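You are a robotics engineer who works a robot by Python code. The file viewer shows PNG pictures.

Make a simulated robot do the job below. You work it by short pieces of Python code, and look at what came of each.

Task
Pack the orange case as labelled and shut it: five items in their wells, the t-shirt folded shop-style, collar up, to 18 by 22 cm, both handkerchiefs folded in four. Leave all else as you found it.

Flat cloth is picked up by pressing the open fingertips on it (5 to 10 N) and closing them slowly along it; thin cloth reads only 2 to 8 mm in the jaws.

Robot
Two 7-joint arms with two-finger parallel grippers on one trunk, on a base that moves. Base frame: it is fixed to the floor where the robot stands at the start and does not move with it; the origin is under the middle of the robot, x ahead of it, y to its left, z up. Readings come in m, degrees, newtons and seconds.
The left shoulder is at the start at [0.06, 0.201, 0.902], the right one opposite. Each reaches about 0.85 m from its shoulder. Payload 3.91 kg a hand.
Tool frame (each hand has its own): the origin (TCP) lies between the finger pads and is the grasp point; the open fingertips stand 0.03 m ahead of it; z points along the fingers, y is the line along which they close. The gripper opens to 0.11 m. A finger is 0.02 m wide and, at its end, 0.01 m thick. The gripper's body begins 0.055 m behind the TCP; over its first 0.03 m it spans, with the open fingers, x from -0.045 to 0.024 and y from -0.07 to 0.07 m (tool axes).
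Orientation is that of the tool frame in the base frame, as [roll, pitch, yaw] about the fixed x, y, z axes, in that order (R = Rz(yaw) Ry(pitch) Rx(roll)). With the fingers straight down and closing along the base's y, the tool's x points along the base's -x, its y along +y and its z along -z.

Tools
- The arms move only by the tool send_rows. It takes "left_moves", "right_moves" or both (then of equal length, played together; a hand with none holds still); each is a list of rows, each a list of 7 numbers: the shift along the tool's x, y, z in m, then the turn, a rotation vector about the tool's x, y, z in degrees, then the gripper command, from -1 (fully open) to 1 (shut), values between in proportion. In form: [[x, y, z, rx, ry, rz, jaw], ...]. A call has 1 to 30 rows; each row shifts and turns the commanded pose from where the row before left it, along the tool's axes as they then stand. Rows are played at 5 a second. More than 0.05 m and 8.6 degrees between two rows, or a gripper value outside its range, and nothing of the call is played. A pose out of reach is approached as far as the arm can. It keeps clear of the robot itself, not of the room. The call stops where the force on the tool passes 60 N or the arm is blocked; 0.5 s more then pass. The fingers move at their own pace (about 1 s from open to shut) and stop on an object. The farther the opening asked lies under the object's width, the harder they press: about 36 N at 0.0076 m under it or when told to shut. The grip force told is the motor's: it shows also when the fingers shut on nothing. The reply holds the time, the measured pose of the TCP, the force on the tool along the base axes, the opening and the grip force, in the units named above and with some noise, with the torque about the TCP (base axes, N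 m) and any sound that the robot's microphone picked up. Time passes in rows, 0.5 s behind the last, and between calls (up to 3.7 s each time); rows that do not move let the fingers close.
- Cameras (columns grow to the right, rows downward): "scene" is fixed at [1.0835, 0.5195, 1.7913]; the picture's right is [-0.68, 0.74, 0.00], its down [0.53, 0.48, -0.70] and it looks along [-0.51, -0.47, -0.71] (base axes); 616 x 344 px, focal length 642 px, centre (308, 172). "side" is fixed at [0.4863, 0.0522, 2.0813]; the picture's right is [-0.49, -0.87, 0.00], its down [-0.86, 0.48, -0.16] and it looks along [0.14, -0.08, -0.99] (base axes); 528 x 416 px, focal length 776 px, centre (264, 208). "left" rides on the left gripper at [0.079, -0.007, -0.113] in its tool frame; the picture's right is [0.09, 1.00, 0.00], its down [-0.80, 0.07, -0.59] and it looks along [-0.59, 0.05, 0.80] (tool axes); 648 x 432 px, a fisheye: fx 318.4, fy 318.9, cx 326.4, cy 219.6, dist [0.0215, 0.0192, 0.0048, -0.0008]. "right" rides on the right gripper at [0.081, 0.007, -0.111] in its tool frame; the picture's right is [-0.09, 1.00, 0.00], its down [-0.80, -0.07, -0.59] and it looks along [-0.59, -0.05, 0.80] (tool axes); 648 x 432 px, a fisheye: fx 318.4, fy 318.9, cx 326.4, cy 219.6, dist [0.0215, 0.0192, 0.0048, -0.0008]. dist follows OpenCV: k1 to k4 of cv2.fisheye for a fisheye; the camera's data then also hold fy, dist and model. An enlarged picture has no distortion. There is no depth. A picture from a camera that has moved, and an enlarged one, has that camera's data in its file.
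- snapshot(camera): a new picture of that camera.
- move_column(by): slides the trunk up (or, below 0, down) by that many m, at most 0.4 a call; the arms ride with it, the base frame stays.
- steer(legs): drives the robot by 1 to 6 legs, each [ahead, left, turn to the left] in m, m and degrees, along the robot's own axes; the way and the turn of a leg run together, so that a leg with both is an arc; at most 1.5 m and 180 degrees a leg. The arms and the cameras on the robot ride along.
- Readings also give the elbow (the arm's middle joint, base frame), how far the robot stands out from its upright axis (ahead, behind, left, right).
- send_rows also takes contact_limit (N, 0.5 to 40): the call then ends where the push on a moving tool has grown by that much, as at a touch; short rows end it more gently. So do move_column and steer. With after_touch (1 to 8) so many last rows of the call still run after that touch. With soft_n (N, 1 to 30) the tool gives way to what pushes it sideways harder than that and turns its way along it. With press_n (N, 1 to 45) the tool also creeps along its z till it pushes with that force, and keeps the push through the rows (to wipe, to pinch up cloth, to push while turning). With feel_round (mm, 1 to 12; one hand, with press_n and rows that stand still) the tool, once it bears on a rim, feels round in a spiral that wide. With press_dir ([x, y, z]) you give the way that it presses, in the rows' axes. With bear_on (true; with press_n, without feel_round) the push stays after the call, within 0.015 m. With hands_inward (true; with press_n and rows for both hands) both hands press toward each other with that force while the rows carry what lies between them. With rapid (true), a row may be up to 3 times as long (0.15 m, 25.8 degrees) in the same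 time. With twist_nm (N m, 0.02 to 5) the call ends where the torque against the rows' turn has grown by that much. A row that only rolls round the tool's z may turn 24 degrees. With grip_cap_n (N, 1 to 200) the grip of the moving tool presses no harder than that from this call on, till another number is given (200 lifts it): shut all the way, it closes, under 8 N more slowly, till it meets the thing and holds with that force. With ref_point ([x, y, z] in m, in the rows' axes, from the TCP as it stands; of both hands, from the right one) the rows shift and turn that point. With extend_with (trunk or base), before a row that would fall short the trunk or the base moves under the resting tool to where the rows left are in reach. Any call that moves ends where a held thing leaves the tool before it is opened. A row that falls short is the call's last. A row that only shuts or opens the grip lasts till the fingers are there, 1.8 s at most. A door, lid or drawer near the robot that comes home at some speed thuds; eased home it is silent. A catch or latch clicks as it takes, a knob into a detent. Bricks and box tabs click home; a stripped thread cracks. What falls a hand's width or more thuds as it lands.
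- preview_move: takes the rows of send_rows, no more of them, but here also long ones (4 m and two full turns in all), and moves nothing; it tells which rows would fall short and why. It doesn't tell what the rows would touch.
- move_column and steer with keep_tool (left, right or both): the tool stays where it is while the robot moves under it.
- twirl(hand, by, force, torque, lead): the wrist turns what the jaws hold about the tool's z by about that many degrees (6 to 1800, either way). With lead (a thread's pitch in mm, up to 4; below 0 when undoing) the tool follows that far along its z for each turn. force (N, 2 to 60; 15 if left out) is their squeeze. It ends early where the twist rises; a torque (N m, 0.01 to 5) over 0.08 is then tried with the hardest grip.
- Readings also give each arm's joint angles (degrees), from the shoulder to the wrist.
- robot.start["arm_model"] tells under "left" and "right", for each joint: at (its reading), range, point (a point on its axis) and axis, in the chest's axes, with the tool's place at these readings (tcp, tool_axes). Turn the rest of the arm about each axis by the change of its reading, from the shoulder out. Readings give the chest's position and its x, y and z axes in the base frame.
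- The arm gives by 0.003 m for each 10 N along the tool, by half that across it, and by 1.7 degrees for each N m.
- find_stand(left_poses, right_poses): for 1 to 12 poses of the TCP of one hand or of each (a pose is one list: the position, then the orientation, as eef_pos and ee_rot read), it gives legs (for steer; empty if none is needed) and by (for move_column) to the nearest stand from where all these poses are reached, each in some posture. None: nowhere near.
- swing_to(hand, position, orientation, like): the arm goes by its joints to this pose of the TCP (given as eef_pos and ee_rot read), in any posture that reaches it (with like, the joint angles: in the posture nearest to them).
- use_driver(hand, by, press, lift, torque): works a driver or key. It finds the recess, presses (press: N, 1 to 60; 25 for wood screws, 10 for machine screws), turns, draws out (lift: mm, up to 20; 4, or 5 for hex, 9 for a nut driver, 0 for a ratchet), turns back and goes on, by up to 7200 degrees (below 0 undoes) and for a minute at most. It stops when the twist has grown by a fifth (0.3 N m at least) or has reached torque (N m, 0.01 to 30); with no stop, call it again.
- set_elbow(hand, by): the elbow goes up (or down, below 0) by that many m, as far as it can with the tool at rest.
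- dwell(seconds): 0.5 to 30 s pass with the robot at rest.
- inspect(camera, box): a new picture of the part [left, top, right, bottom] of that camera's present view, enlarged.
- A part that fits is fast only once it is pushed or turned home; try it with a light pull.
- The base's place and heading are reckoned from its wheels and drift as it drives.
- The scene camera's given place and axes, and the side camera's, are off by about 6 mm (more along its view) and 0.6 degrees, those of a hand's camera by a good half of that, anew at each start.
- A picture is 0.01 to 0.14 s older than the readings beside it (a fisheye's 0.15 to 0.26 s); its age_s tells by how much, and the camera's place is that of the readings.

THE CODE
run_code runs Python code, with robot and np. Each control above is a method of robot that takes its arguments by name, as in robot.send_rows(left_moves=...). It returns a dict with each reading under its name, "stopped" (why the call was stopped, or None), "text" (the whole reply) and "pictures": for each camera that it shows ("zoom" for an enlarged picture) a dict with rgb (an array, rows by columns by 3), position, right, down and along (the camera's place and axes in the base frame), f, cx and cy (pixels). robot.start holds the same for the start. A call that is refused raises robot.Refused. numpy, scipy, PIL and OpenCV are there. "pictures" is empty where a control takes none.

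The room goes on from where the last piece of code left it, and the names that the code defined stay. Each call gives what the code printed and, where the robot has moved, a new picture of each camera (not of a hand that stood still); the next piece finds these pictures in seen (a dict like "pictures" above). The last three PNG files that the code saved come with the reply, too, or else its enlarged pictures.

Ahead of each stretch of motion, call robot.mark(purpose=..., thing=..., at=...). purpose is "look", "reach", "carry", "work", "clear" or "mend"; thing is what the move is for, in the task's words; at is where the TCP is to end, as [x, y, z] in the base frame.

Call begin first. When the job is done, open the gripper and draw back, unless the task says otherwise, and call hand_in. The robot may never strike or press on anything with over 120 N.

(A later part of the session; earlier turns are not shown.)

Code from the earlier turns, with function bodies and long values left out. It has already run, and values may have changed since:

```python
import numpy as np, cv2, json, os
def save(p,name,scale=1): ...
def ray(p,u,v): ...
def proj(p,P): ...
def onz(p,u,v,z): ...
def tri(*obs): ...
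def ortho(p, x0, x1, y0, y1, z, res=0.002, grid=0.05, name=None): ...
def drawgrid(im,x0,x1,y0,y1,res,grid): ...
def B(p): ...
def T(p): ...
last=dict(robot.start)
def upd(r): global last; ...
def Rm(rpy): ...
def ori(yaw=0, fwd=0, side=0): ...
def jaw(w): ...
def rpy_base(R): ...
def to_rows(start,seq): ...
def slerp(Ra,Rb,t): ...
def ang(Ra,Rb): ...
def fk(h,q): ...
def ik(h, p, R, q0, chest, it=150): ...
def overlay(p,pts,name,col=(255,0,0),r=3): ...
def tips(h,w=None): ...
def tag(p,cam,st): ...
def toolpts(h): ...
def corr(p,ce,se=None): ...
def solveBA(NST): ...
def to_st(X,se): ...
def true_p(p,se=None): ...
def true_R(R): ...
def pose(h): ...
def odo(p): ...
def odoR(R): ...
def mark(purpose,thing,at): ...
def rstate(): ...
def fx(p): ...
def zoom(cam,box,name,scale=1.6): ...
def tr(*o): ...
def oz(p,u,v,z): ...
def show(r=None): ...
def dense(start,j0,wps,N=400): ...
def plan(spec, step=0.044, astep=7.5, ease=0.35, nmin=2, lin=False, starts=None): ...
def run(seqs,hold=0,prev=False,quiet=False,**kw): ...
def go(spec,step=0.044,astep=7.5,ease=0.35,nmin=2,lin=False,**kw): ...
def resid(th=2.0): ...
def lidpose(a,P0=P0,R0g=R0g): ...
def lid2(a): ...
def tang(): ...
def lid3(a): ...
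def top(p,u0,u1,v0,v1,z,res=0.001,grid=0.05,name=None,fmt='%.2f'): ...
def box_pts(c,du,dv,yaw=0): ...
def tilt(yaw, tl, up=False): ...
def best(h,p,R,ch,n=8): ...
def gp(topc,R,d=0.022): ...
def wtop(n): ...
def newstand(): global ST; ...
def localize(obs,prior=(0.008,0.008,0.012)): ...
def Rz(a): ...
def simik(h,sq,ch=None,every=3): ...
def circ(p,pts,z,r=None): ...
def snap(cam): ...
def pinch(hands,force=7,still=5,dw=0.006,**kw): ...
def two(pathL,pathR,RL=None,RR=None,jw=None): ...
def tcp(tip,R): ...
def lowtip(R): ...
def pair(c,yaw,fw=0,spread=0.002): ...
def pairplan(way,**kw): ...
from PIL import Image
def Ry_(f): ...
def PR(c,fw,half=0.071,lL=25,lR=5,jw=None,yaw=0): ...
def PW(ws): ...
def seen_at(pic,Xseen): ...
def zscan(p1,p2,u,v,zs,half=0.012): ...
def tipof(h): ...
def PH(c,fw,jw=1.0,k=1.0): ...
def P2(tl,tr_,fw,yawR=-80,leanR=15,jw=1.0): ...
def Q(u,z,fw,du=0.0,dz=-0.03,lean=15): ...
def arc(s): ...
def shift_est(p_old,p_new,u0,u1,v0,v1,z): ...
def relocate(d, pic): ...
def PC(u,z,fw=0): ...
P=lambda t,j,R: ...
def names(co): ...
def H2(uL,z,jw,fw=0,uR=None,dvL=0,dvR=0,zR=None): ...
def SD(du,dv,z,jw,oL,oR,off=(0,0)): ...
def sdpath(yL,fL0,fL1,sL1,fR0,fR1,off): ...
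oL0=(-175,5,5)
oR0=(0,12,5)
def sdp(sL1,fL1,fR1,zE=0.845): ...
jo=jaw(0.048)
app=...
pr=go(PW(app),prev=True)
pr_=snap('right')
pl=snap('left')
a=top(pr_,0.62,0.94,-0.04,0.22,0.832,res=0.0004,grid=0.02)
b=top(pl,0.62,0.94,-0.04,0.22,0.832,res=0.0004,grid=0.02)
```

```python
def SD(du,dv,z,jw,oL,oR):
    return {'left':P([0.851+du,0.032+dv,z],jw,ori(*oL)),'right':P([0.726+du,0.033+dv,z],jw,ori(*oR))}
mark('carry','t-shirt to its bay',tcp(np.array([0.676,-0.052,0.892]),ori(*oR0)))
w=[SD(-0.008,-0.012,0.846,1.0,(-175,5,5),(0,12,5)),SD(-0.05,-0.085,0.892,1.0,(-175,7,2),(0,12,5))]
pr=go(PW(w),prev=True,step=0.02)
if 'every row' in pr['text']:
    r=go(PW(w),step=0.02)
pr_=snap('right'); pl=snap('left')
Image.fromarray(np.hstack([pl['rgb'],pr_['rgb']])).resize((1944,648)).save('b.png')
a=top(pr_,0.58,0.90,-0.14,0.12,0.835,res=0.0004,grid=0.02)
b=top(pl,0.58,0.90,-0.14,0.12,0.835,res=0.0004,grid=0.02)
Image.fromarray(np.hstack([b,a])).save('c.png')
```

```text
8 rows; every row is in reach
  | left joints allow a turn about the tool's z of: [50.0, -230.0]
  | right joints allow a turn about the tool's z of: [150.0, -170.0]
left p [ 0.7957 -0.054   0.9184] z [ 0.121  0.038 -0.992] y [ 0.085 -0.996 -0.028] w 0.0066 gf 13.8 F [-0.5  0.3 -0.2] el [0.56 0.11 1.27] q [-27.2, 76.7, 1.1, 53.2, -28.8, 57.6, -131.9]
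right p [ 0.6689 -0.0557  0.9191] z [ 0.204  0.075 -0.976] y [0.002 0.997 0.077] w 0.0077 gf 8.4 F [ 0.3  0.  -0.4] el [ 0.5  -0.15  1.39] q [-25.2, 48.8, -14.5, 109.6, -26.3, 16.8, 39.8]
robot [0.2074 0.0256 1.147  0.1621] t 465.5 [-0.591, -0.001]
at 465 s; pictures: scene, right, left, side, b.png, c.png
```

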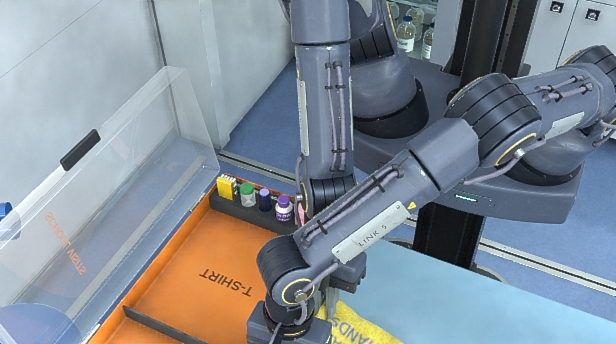

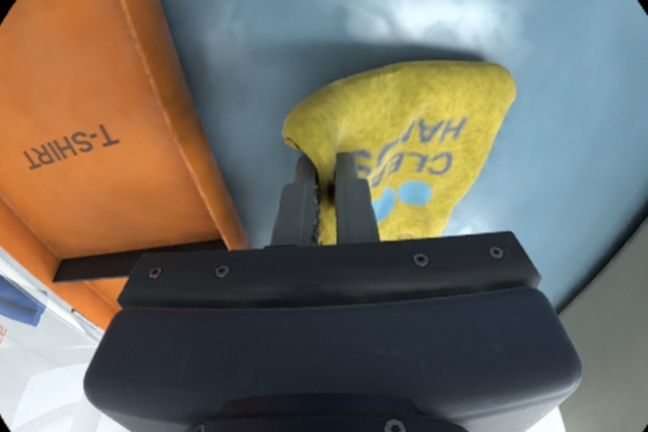

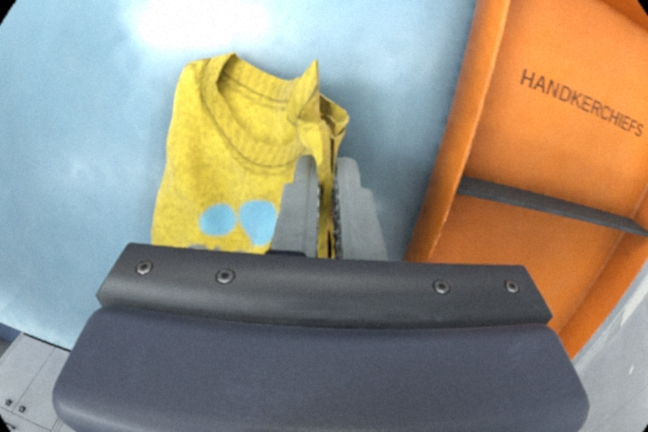

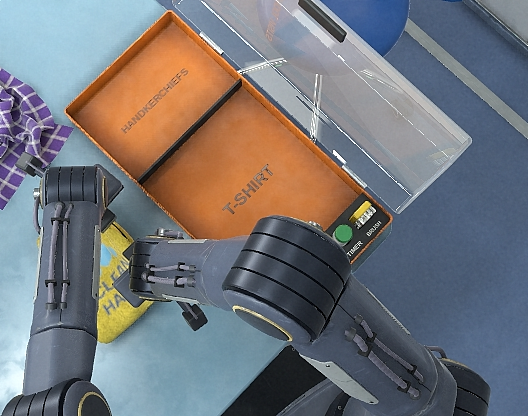

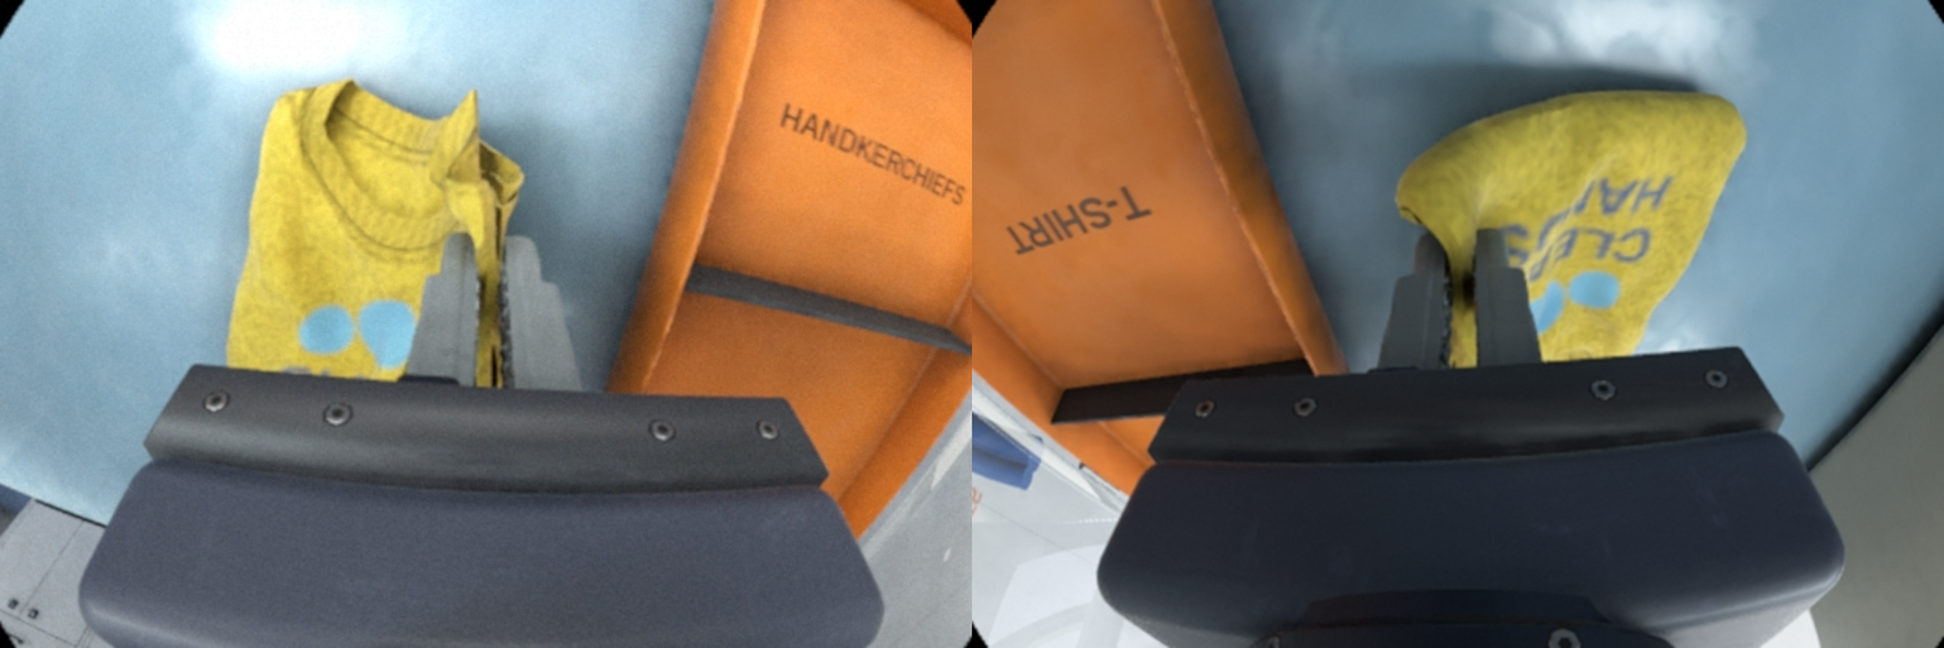

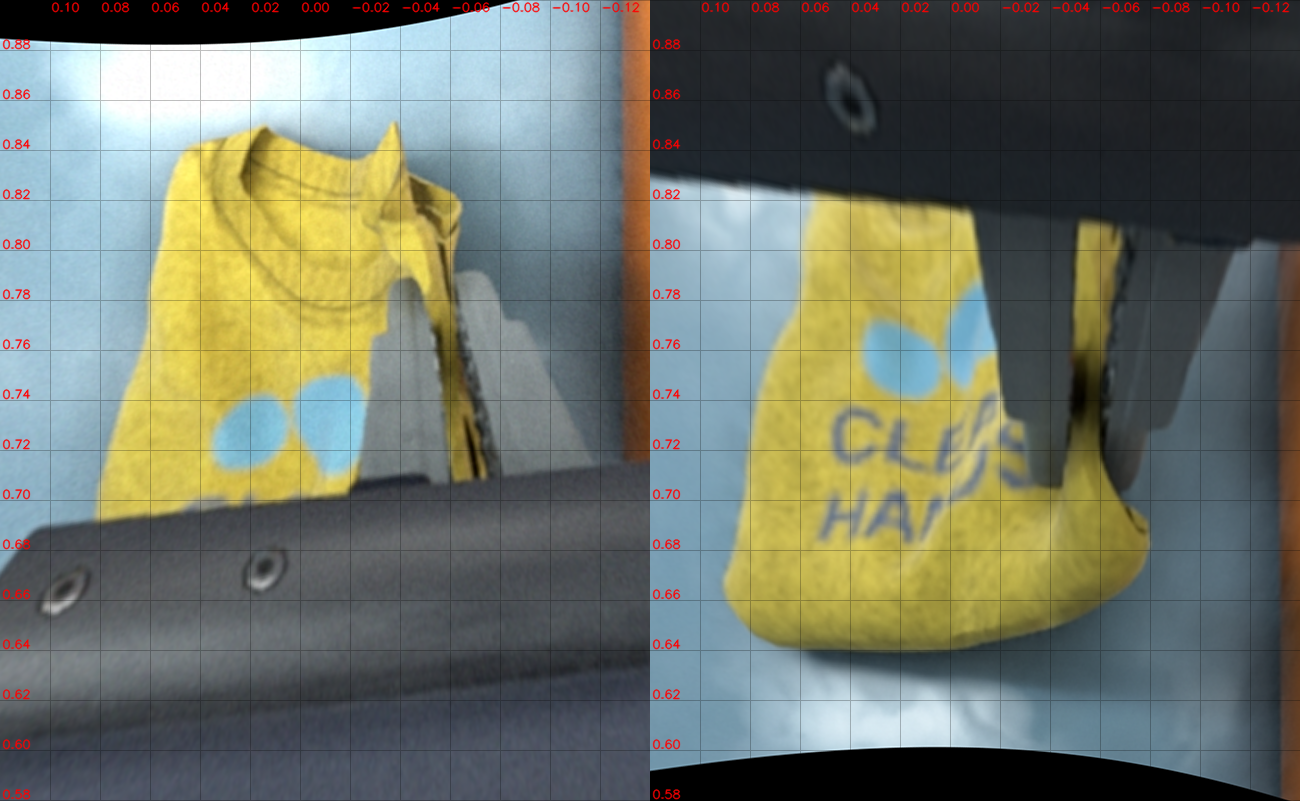

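```python
mark('carry','t-shirt to its bay',tcp(np.array([0.588,-0.312,0.855]),ori(0,14,5)))
w=[SD(-0.085,-0.15,0.906,1.0,(-175,9,-2),(0,13,5)),SD(-0.12,-0.25,0.905,1.0,(-175,12,-6),(0,14,5)),SD(-0.135,-0.312,0.885,1.0,(-175,13,-8),(0,15,5)),SD(-0.138,-0.345,0.857,1.0,(-175,14,-9),(0,16,5))]
pr=go(PW(w),prev=True,step=0.024)
if 'every row' in pr['text']:
    r=go(PW(w),step=0.024)
print(tipof('left'),tipof('right'))
pr_=snap('right'); pl=snap('left')
Image.fromarray(np.hstack([pl['rgb'],pr_['rgb']])).resize((1944,648)).save('b.png')
a=top(pr_,0.48,0.80,-0.38,-0.12,0.842,res=0.0004,grid=0.02)
b=top(pl,0.48,0.80,-0.38,-0.12,0.842,res=0.0004,grid=0.02)
Image.fromarray(np.hstack([b,a])).save('c.png')
psn=zoom('scene',[130,190,350,344],'a.png',2)
```

```text
14 rows; every row is in reach
  | left joints allow a turn about the tool's z of: [60.0, -290.0]
  | right joints allow a turn about the tool's z of: [130.0, -180.0]
left p [ 0.7056 -0.3088  0.8858] z [ 0.24  -0.154 -0.959] y [ 0.087 -0.98   0.179] w 0.0066 gf 13.5 F [-0.3 -0.1  0. ] el [ 0.49 -0.03  1.17] q [-48.3, 101.6, 5.4, 20.4, -26.9, 59.1, -115.0]
right p [ 0.58   -0.3144  0.8852] z [ 0.277  0.089 -0.957] y [-0.001  0.996  0.092] w 0.0077 gf 8.0 F [ 0.4  0.2 -0.8] el [ 0.43 -0.36  1.38] q [29.7, 33.7, -4.5, 123.9, -40.0, 1.1, 4.9]
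robot [0.2068 0.0239 1.147  0.1621] t 469.4 [-0.591, -0.001]
[ 0.7128 -0.3134  0.857 ] [ 0.5883 -0.3117  0.8565]
at 469 s; pictures: scene, right, left, side, b.png, c.png, a.png
```

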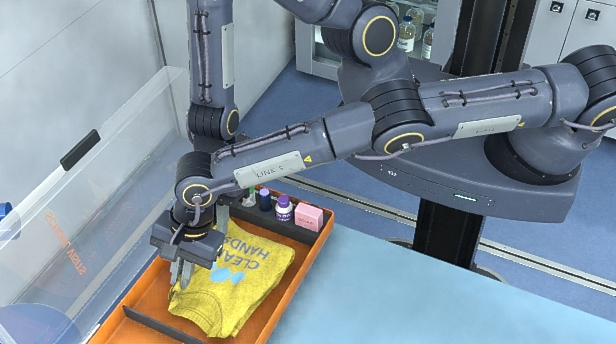

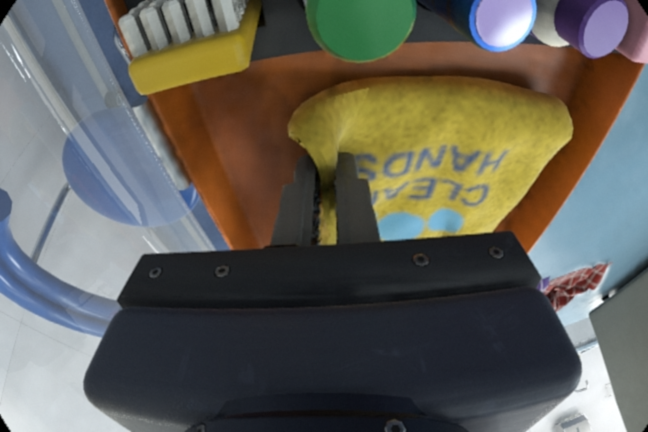

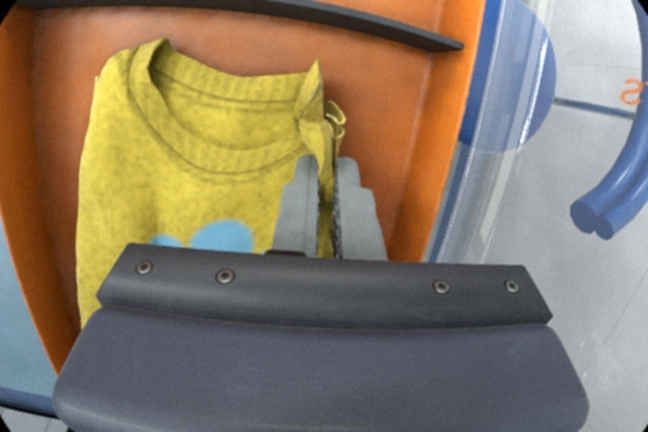

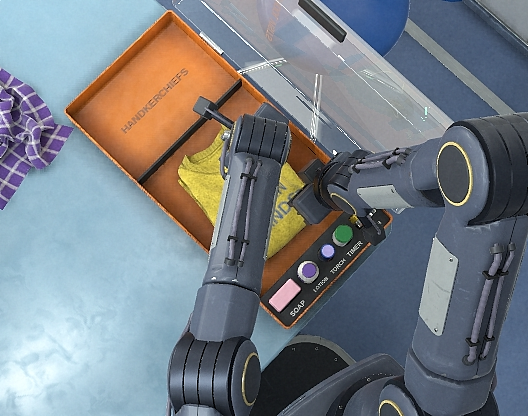

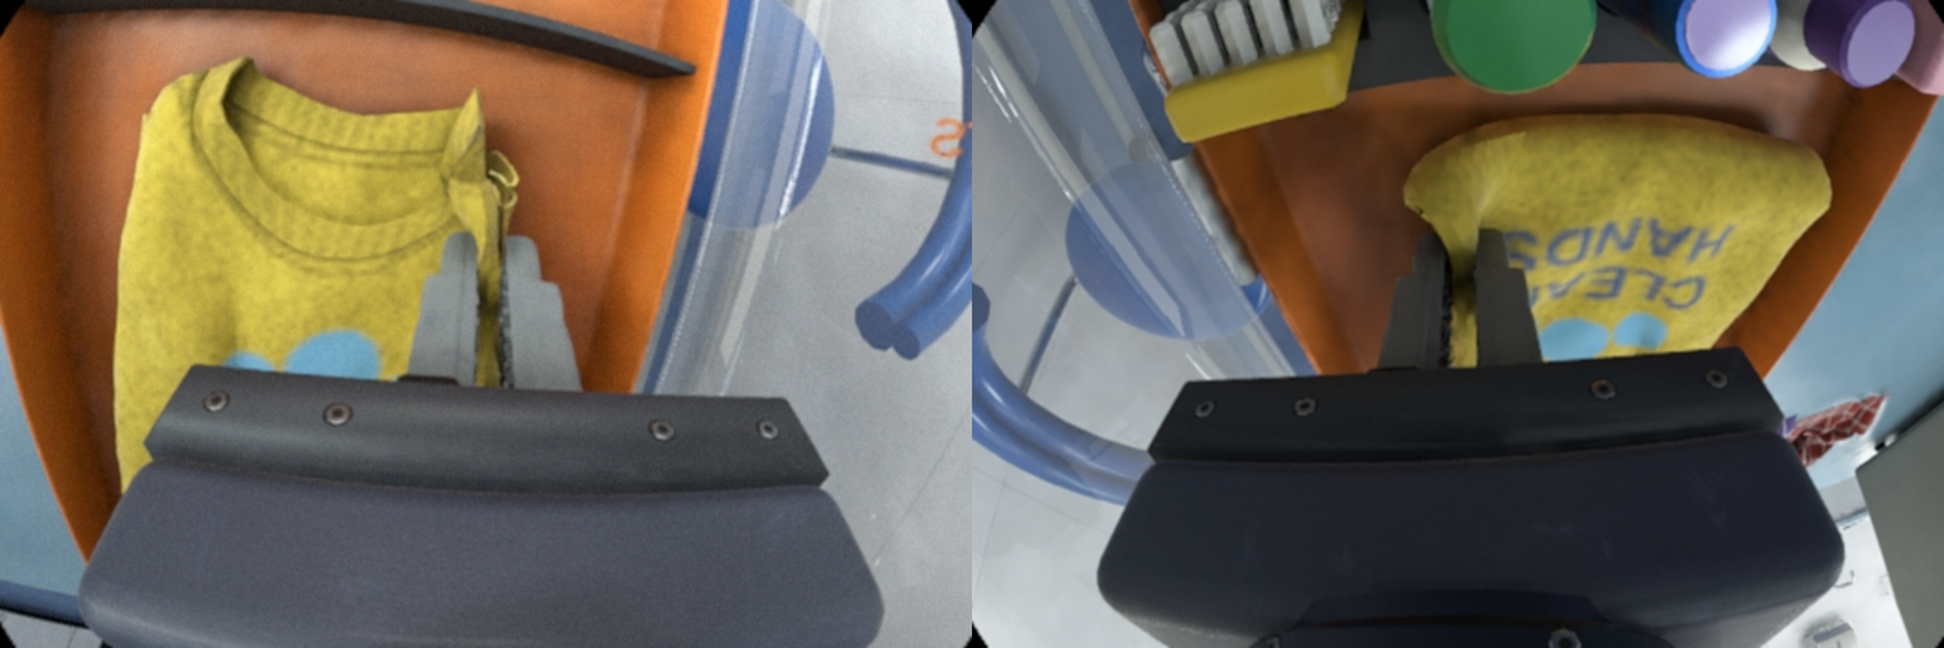

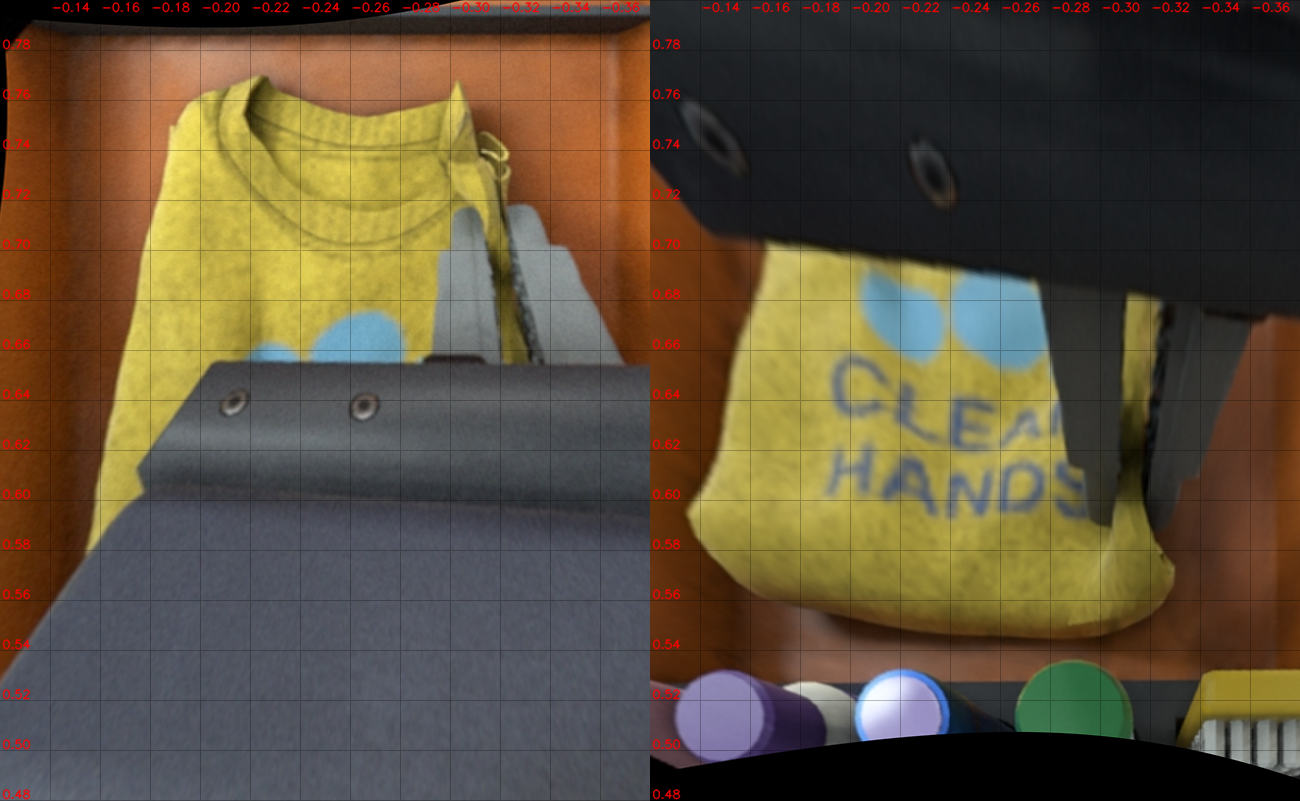

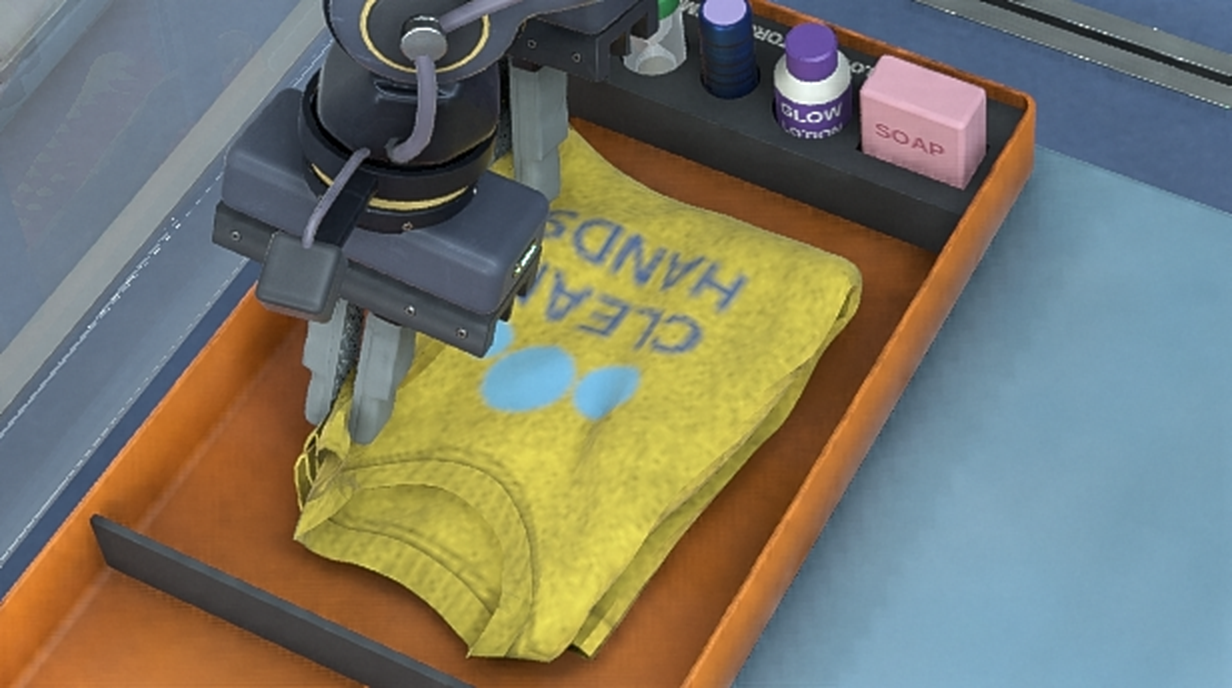

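```python
oLe=(-175,14,-9); oRe=(0,16,5)
mark('clear','t-shirt',tcp(np.array([0.588,-0.312,0.93]),ori(*oRe)))
ws=[SD(-0.138,-0.346,0.858,jaw(0.032),oLe,oRe),SD(-0.138,-0.347,0.859,jaw(0.032),oLe,oRe),SD(-0.138,-0.347,0.862,jaw(0.034),oLe,oRe),SD(-0.138,-0.347,0.872,jaw(0.04),oLe,oRe),SD(-0.138,-0.347,0.89,jaw(0.045),oLe,oRe),SD(-0.136,-0.343,0.915,jaw(0.045),oLe,oRe)]
pr=run(PW(ws),prev=True)
if 'every row' in pr['text']:
    r=run(PW(ws))
pr_=snap('right'); pl=snap('left')
Image.fromarray(np.hstack([pl['rgb'],pr_['rgb']])).resize((1944,648)).save('b.png')
a=top(pr_,0.48,0.80,-0.38,-0.12,0.845,res=0.0004,grid=0.02)
b=top(pl,0.48,0.80,-0.38,-0.12,0.845,res=0.0004,grid=0.02)
Image.fromarray(np.hstack([b,a])).save('c.png')
psn=zoom('scene',[130,190,350,344],'a.png',2)
```

```text
6 rows; every row is in reach
  | left joints allow a turn about the tool's z of: [60.0, -300.0]
  | right joints allow a turn about the tool's z of: [130.0, -180.0]
left p [ 0.7075 -0.3068  0.9435] z [ 0.245 -0.149 -0.958] y [ 0.084 -0.981  0.174] w 0.0451 gf 0.0 F [-0.3 -0.1  0. ] el [ 0.49 -0.02  1.21] q [-49.2, 95.0, 5.6, 23.5, -26.6, 62.7, -115.3]
right p [ 0.5813 -0.3126  0.9437] z [ 0.275  0.087 -0.957] y [-0.001  0.996  0.091] w 0.0448 gf 0.0 F [ 0.4  0.3 -0.4] el [ 0.37 -0.35  1.41] q [36.3, 22.9, 7.8, 125.2, -35.8, 13.0, 2.0]
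robot [0.2066 0.024  1.147  0.1621] t 471.5 [-0.591, -0.001]
at 472 s; pictures: scene, right, left, side, b.png, c.png, a.png
```

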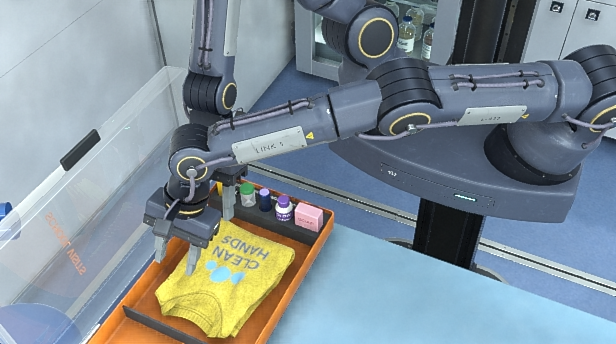

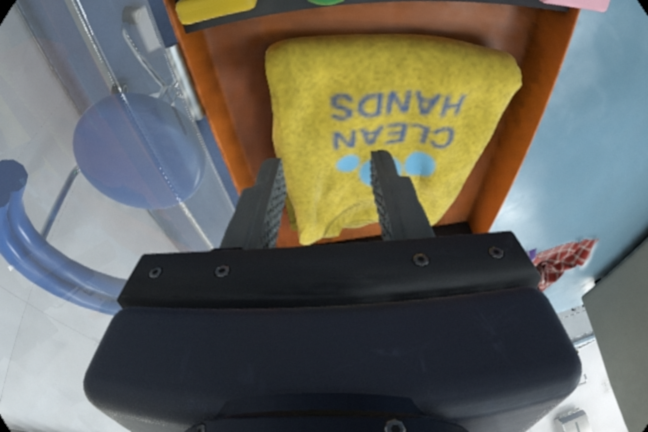

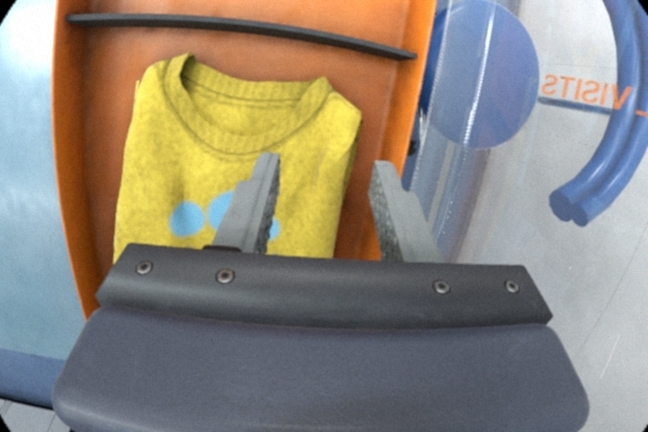

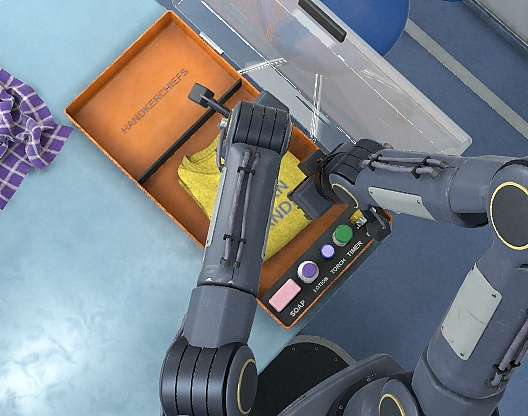

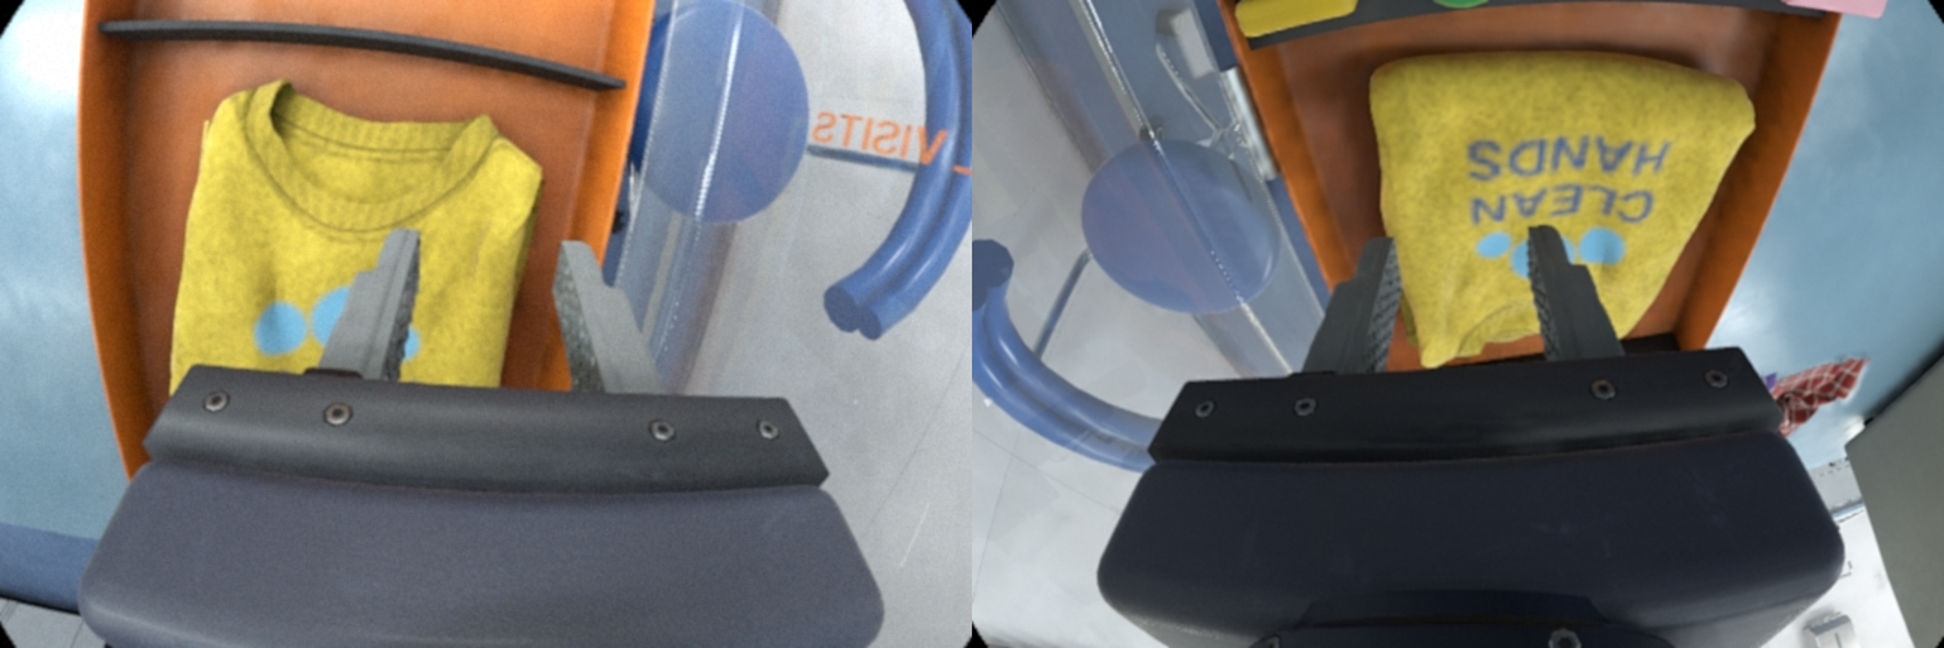

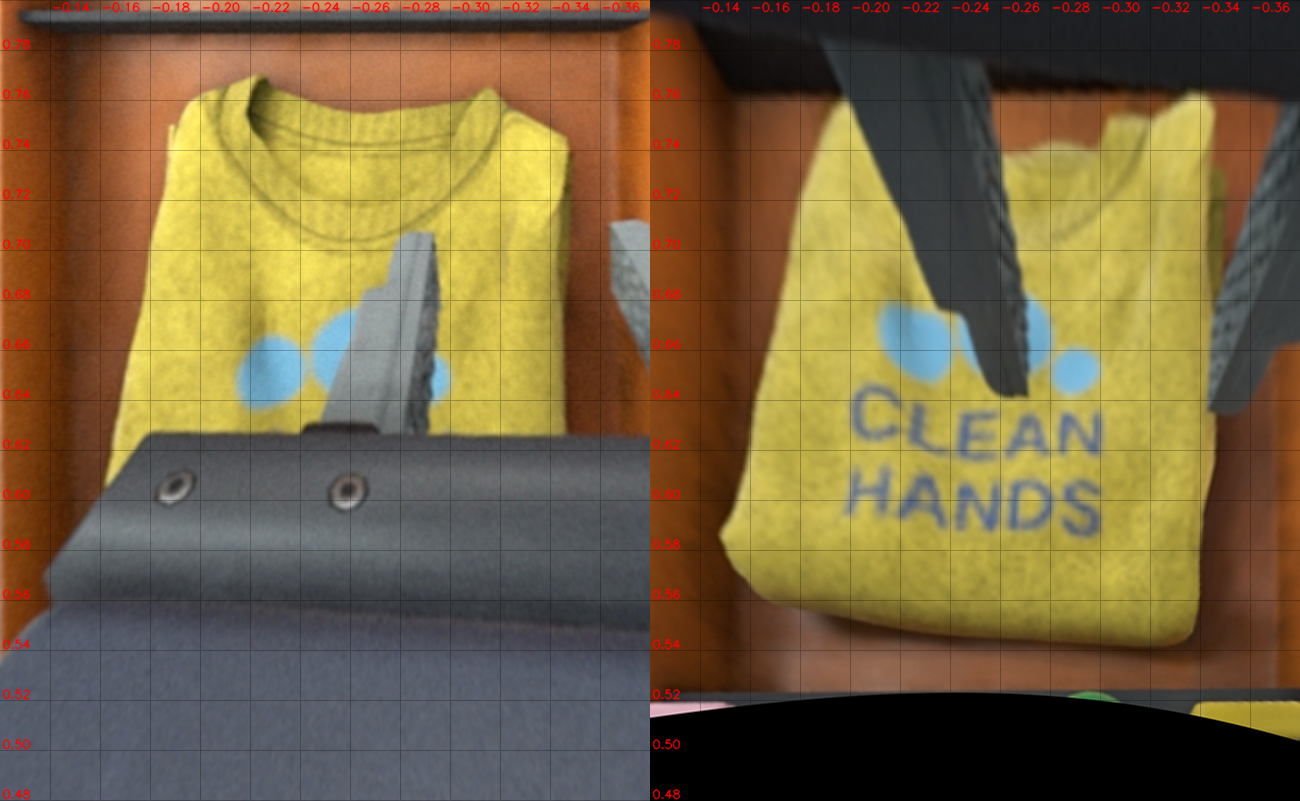

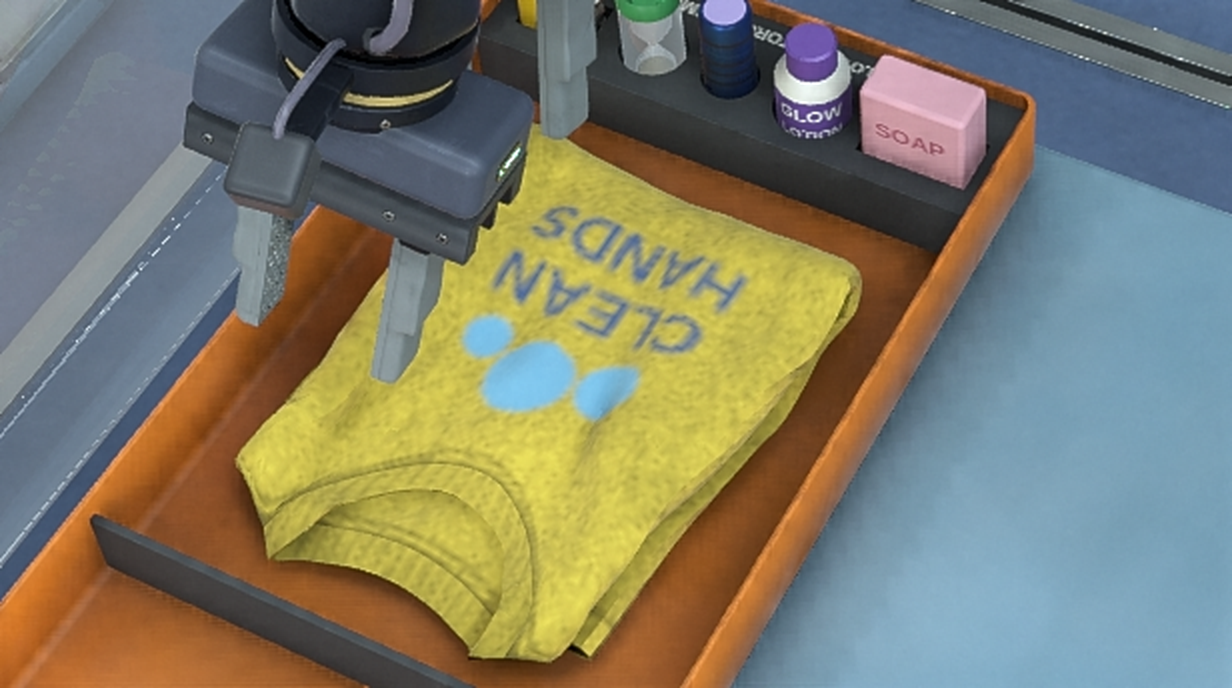

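```python
print(last['text'][:1800])
ps=snap('scene')
a=top(ps,0.15,0.60,-0.30,0.35,0.889,res=0.001,grid=0.05,name='a.png')
pz=zoom('side',[0,40,120,230],'b.png',2)
top(pz,0.88,1.18,-0.20,0.10,0.824,res=0.0004,grid=0.02,name='c.png')
```

```text
t: 471.5
left_eef_pos: [0.7736, -0.0811, 0.9435]
left_ee_rot: [169.7, -13.2, 24.1]
left_wrist_force: [-0.3, -0.2, 0.0]
left_wrist_torque: [0.03, -0.06, 0.01]
left_grip_width: 0.0451
left_grip_force: 0.0
left_joint angles: [-49.2, 95.0, 5.6, 23.5, -26.6, 62.7, -115.3]
left_elbow: [0.478, 0.128, 1.207]
right_eef_pos: [0.6545, -0.1232, 0.9437]
right_ee_rot: [174.6, 15.9, -164.6]
right_wrist_force: [0.3, 0.4, -0.4]
right_wrist_torque: [-0.05, 0.04, 0.01]
right_grip_width: 0.0448
right_grip_force: 0.0
right_joint angles: [36.3, 22.9, 7.8, 125.2, -35.8, 13.0, 2.0]
right_elbow: [0.466, -0.224, 1.413]
left joints allow a turn about the tool's z of: [60.0, -300.0]
right joints allow a turn about the tool's z of: [130.0, -180.0]
trunk travel left (down, up): [-0.591, -0.001]
robot x, y, heading: [0.1998, 0.0942, 17.0]
stands out: [0.57, 0.29, 0.3, 0.46]
chest position: [0.1984, 0.0904, 1.147]
chest axes: [[0.9563, 0.2923, -0.0018], [-0.2923, 0.9563, 0.0019], [0.0023, -0.0013, 1.0]]
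at 472 s; pictures: a.png, b.png, c.png
```

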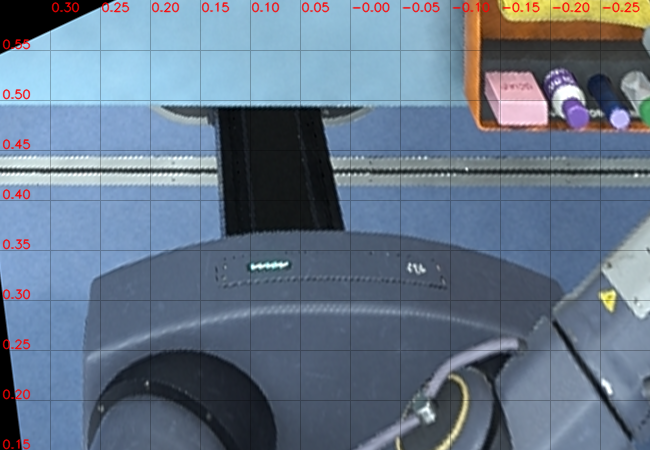

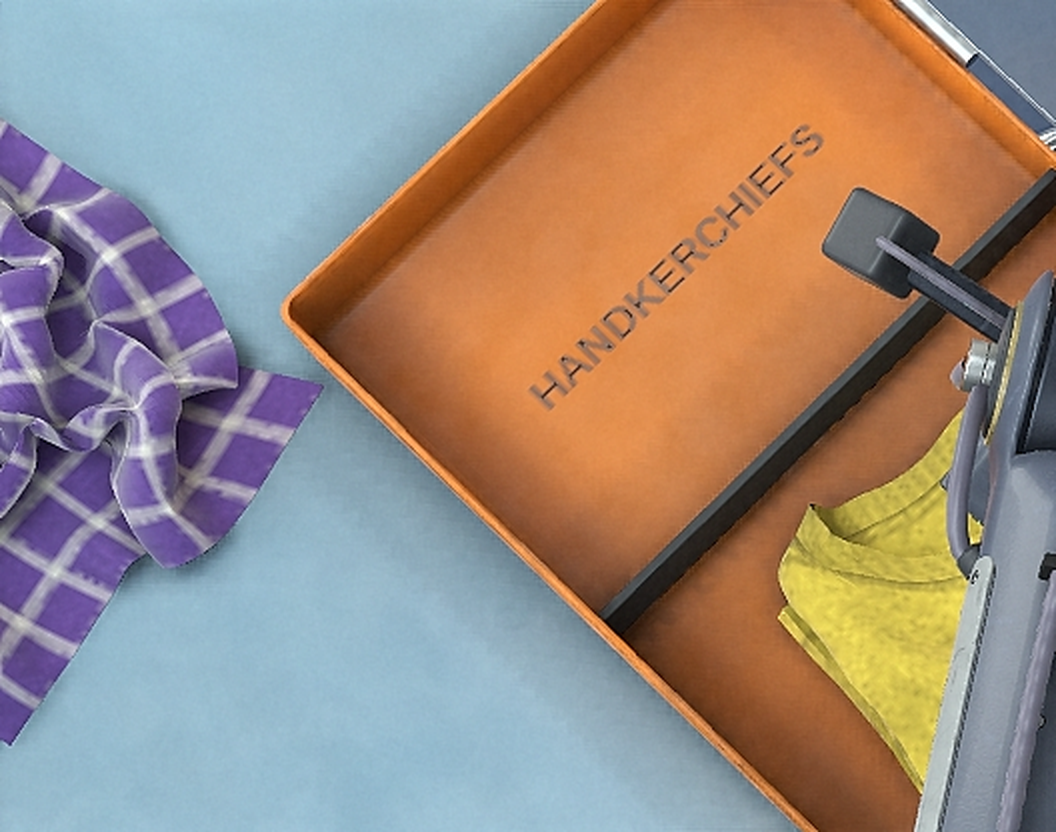

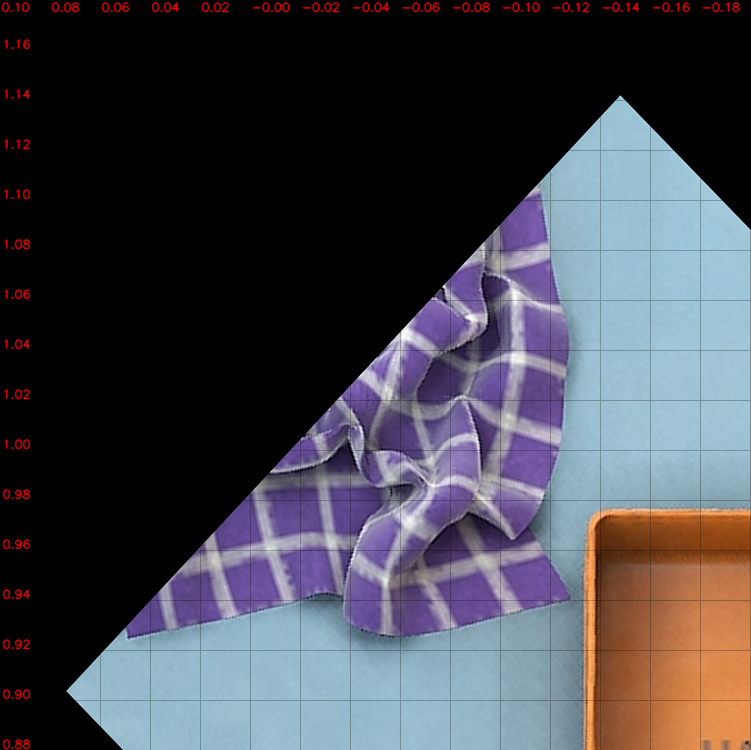

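```python
st0=rstate(); print(st0)
Dst=np.array([0.35,0.11])-np.array(st0[:2]); print(Dst)
jo=jaw(0.03)
oHL=(-82,0,-9); oHR=(-82,0,2)
hl=np.array([0.938,0.040,0.925]); hr=np.array([0.946,-0.106,0.925])
d3=np.array([Dst[0]+0.02,Dst[1],0])
w=[{'left':P([0.735,-0.18,0.945],jo,ori(-135,8,-9)),'right':P([0.62,-0.295,0.94],jo,ori(-25,10,4))},
   {'left':P(hl-d3,jo,ori(*oHL)),'right':P(hr-d3,jo,ori(*oHR))}]
pr=go(PW(w),prev=True)
if 'every row' in pr['text']:
    mark('reach','purple handkerchief: near corners',tcp(hr-d3,ori(*oHR)))
    r=go(PW(w))
    th=np.radians(rstate()[3]); print('heading',rstate())
```

```text
[0.2066 0.024  1.147  0.1621]
[0.1434 0.086 ]
15 rows; every row is in reach
  | left joints allow a turn about the tool's z of: [140.0, -260.0]
  | right joints allow a turn about the tool's z of: [120.0, -290.0]
left p [ 0.7753 -0.0409  0.9544] z [-0.001 -0.16  -0.987] y [ 0.991  0.133 -0.022] w 0.0301 gf 0.1 F [ 0.3 -0.2 -0.3] el [0.54 0.13 1.32] q [-27.7, 68.2, -7.4, 61.1, -3.7, 55.4, -55.5]
right p [ 0.7822 -0.1917  0.9538] z [-0.002  0.03  -1.   ] y [0.99  0.139 0.002] w 0.0297 gf 0.0 F [ 0.3  0.  -0.3] el [ 0.53 -0.23  1.35] q [-3.3, 52.1, -8.9, 75.3, -14.3, 53.1, 88.7]
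robot [0.2078 0.0253 1.1464 0.1621] t 475.0 [-0.591, -0.001]
heading [0.2078 0.0253 1.1464 0.1621]
at 475 s; pictures: scene, right, left, side
```

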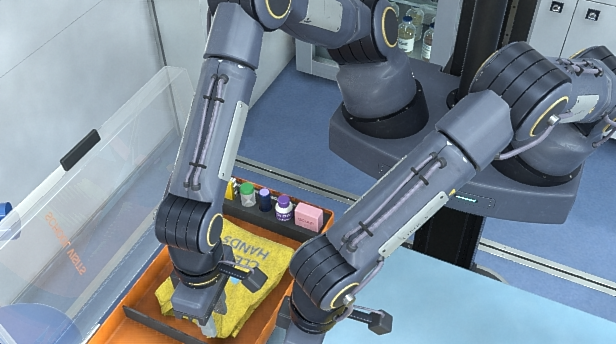

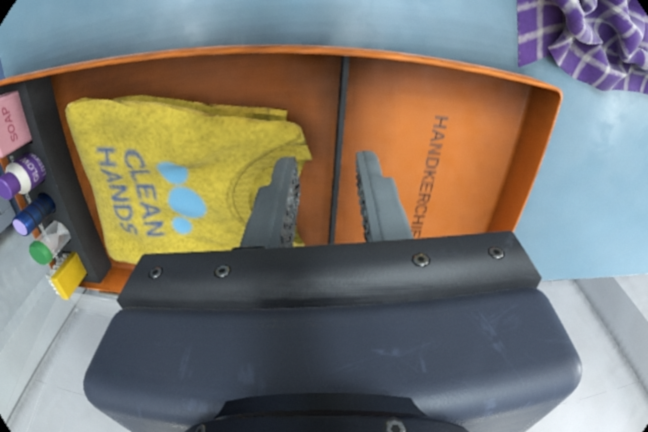

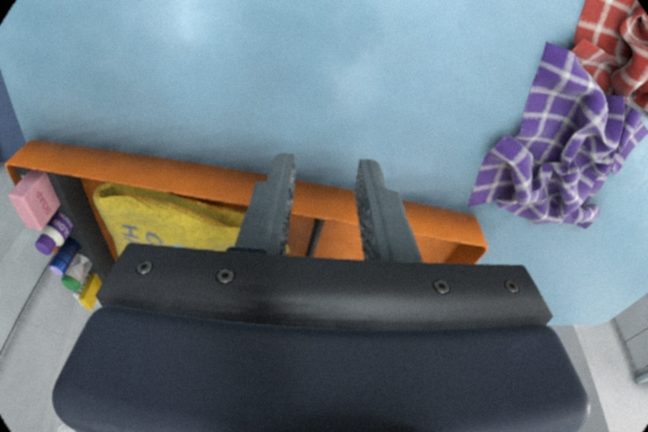

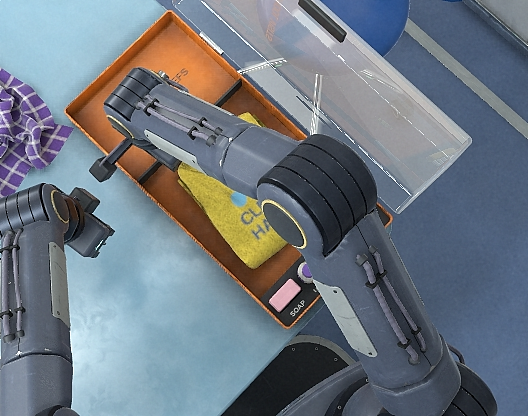

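```python
mark('reach','purple handkerchief: drive closer',tcp(hr-[0.02,0,0],ori(*oHR)))
r=robot.steer(legs=[[0.143,0.085,0]])
upd(r); newstand()
print(r['stopped']); show() if show.__code__.co_argcount==0 else show(r)
pr_=snap('right'); pl=snap('left'); ps=snap('scene')
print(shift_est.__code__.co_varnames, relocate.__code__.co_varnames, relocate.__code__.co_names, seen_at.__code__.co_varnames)
a=top(pr_,0.80,1.16,-0.20,0.10,0.824,res=0.0004,grid=0.02)
b=top(pl,0.80,1.16,-0.10,0.20,0.824,res=0.0004,grid=0.02)
Image.fromarray(np.hstack([b,a])).save('c.png')
```

```text
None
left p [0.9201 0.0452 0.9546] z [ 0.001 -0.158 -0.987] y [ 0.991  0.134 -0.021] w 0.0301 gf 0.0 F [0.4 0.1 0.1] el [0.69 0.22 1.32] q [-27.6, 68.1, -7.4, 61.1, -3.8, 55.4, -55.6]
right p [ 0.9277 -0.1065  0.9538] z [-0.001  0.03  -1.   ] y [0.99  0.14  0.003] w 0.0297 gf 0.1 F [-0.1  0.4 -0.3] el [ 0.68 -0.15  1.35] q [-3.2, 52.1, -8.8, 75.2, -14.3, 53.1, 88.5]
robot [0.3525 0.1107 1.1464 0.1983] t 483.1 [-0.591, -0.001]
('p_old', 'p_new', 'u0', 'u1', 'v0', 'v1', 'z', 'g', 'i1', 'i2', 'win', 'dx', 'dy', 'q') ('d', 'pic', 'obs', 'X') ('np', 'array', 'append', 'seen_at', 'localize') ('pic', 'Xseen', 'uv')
at 483 s; pictures: scene, right, left, side, c.png
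```

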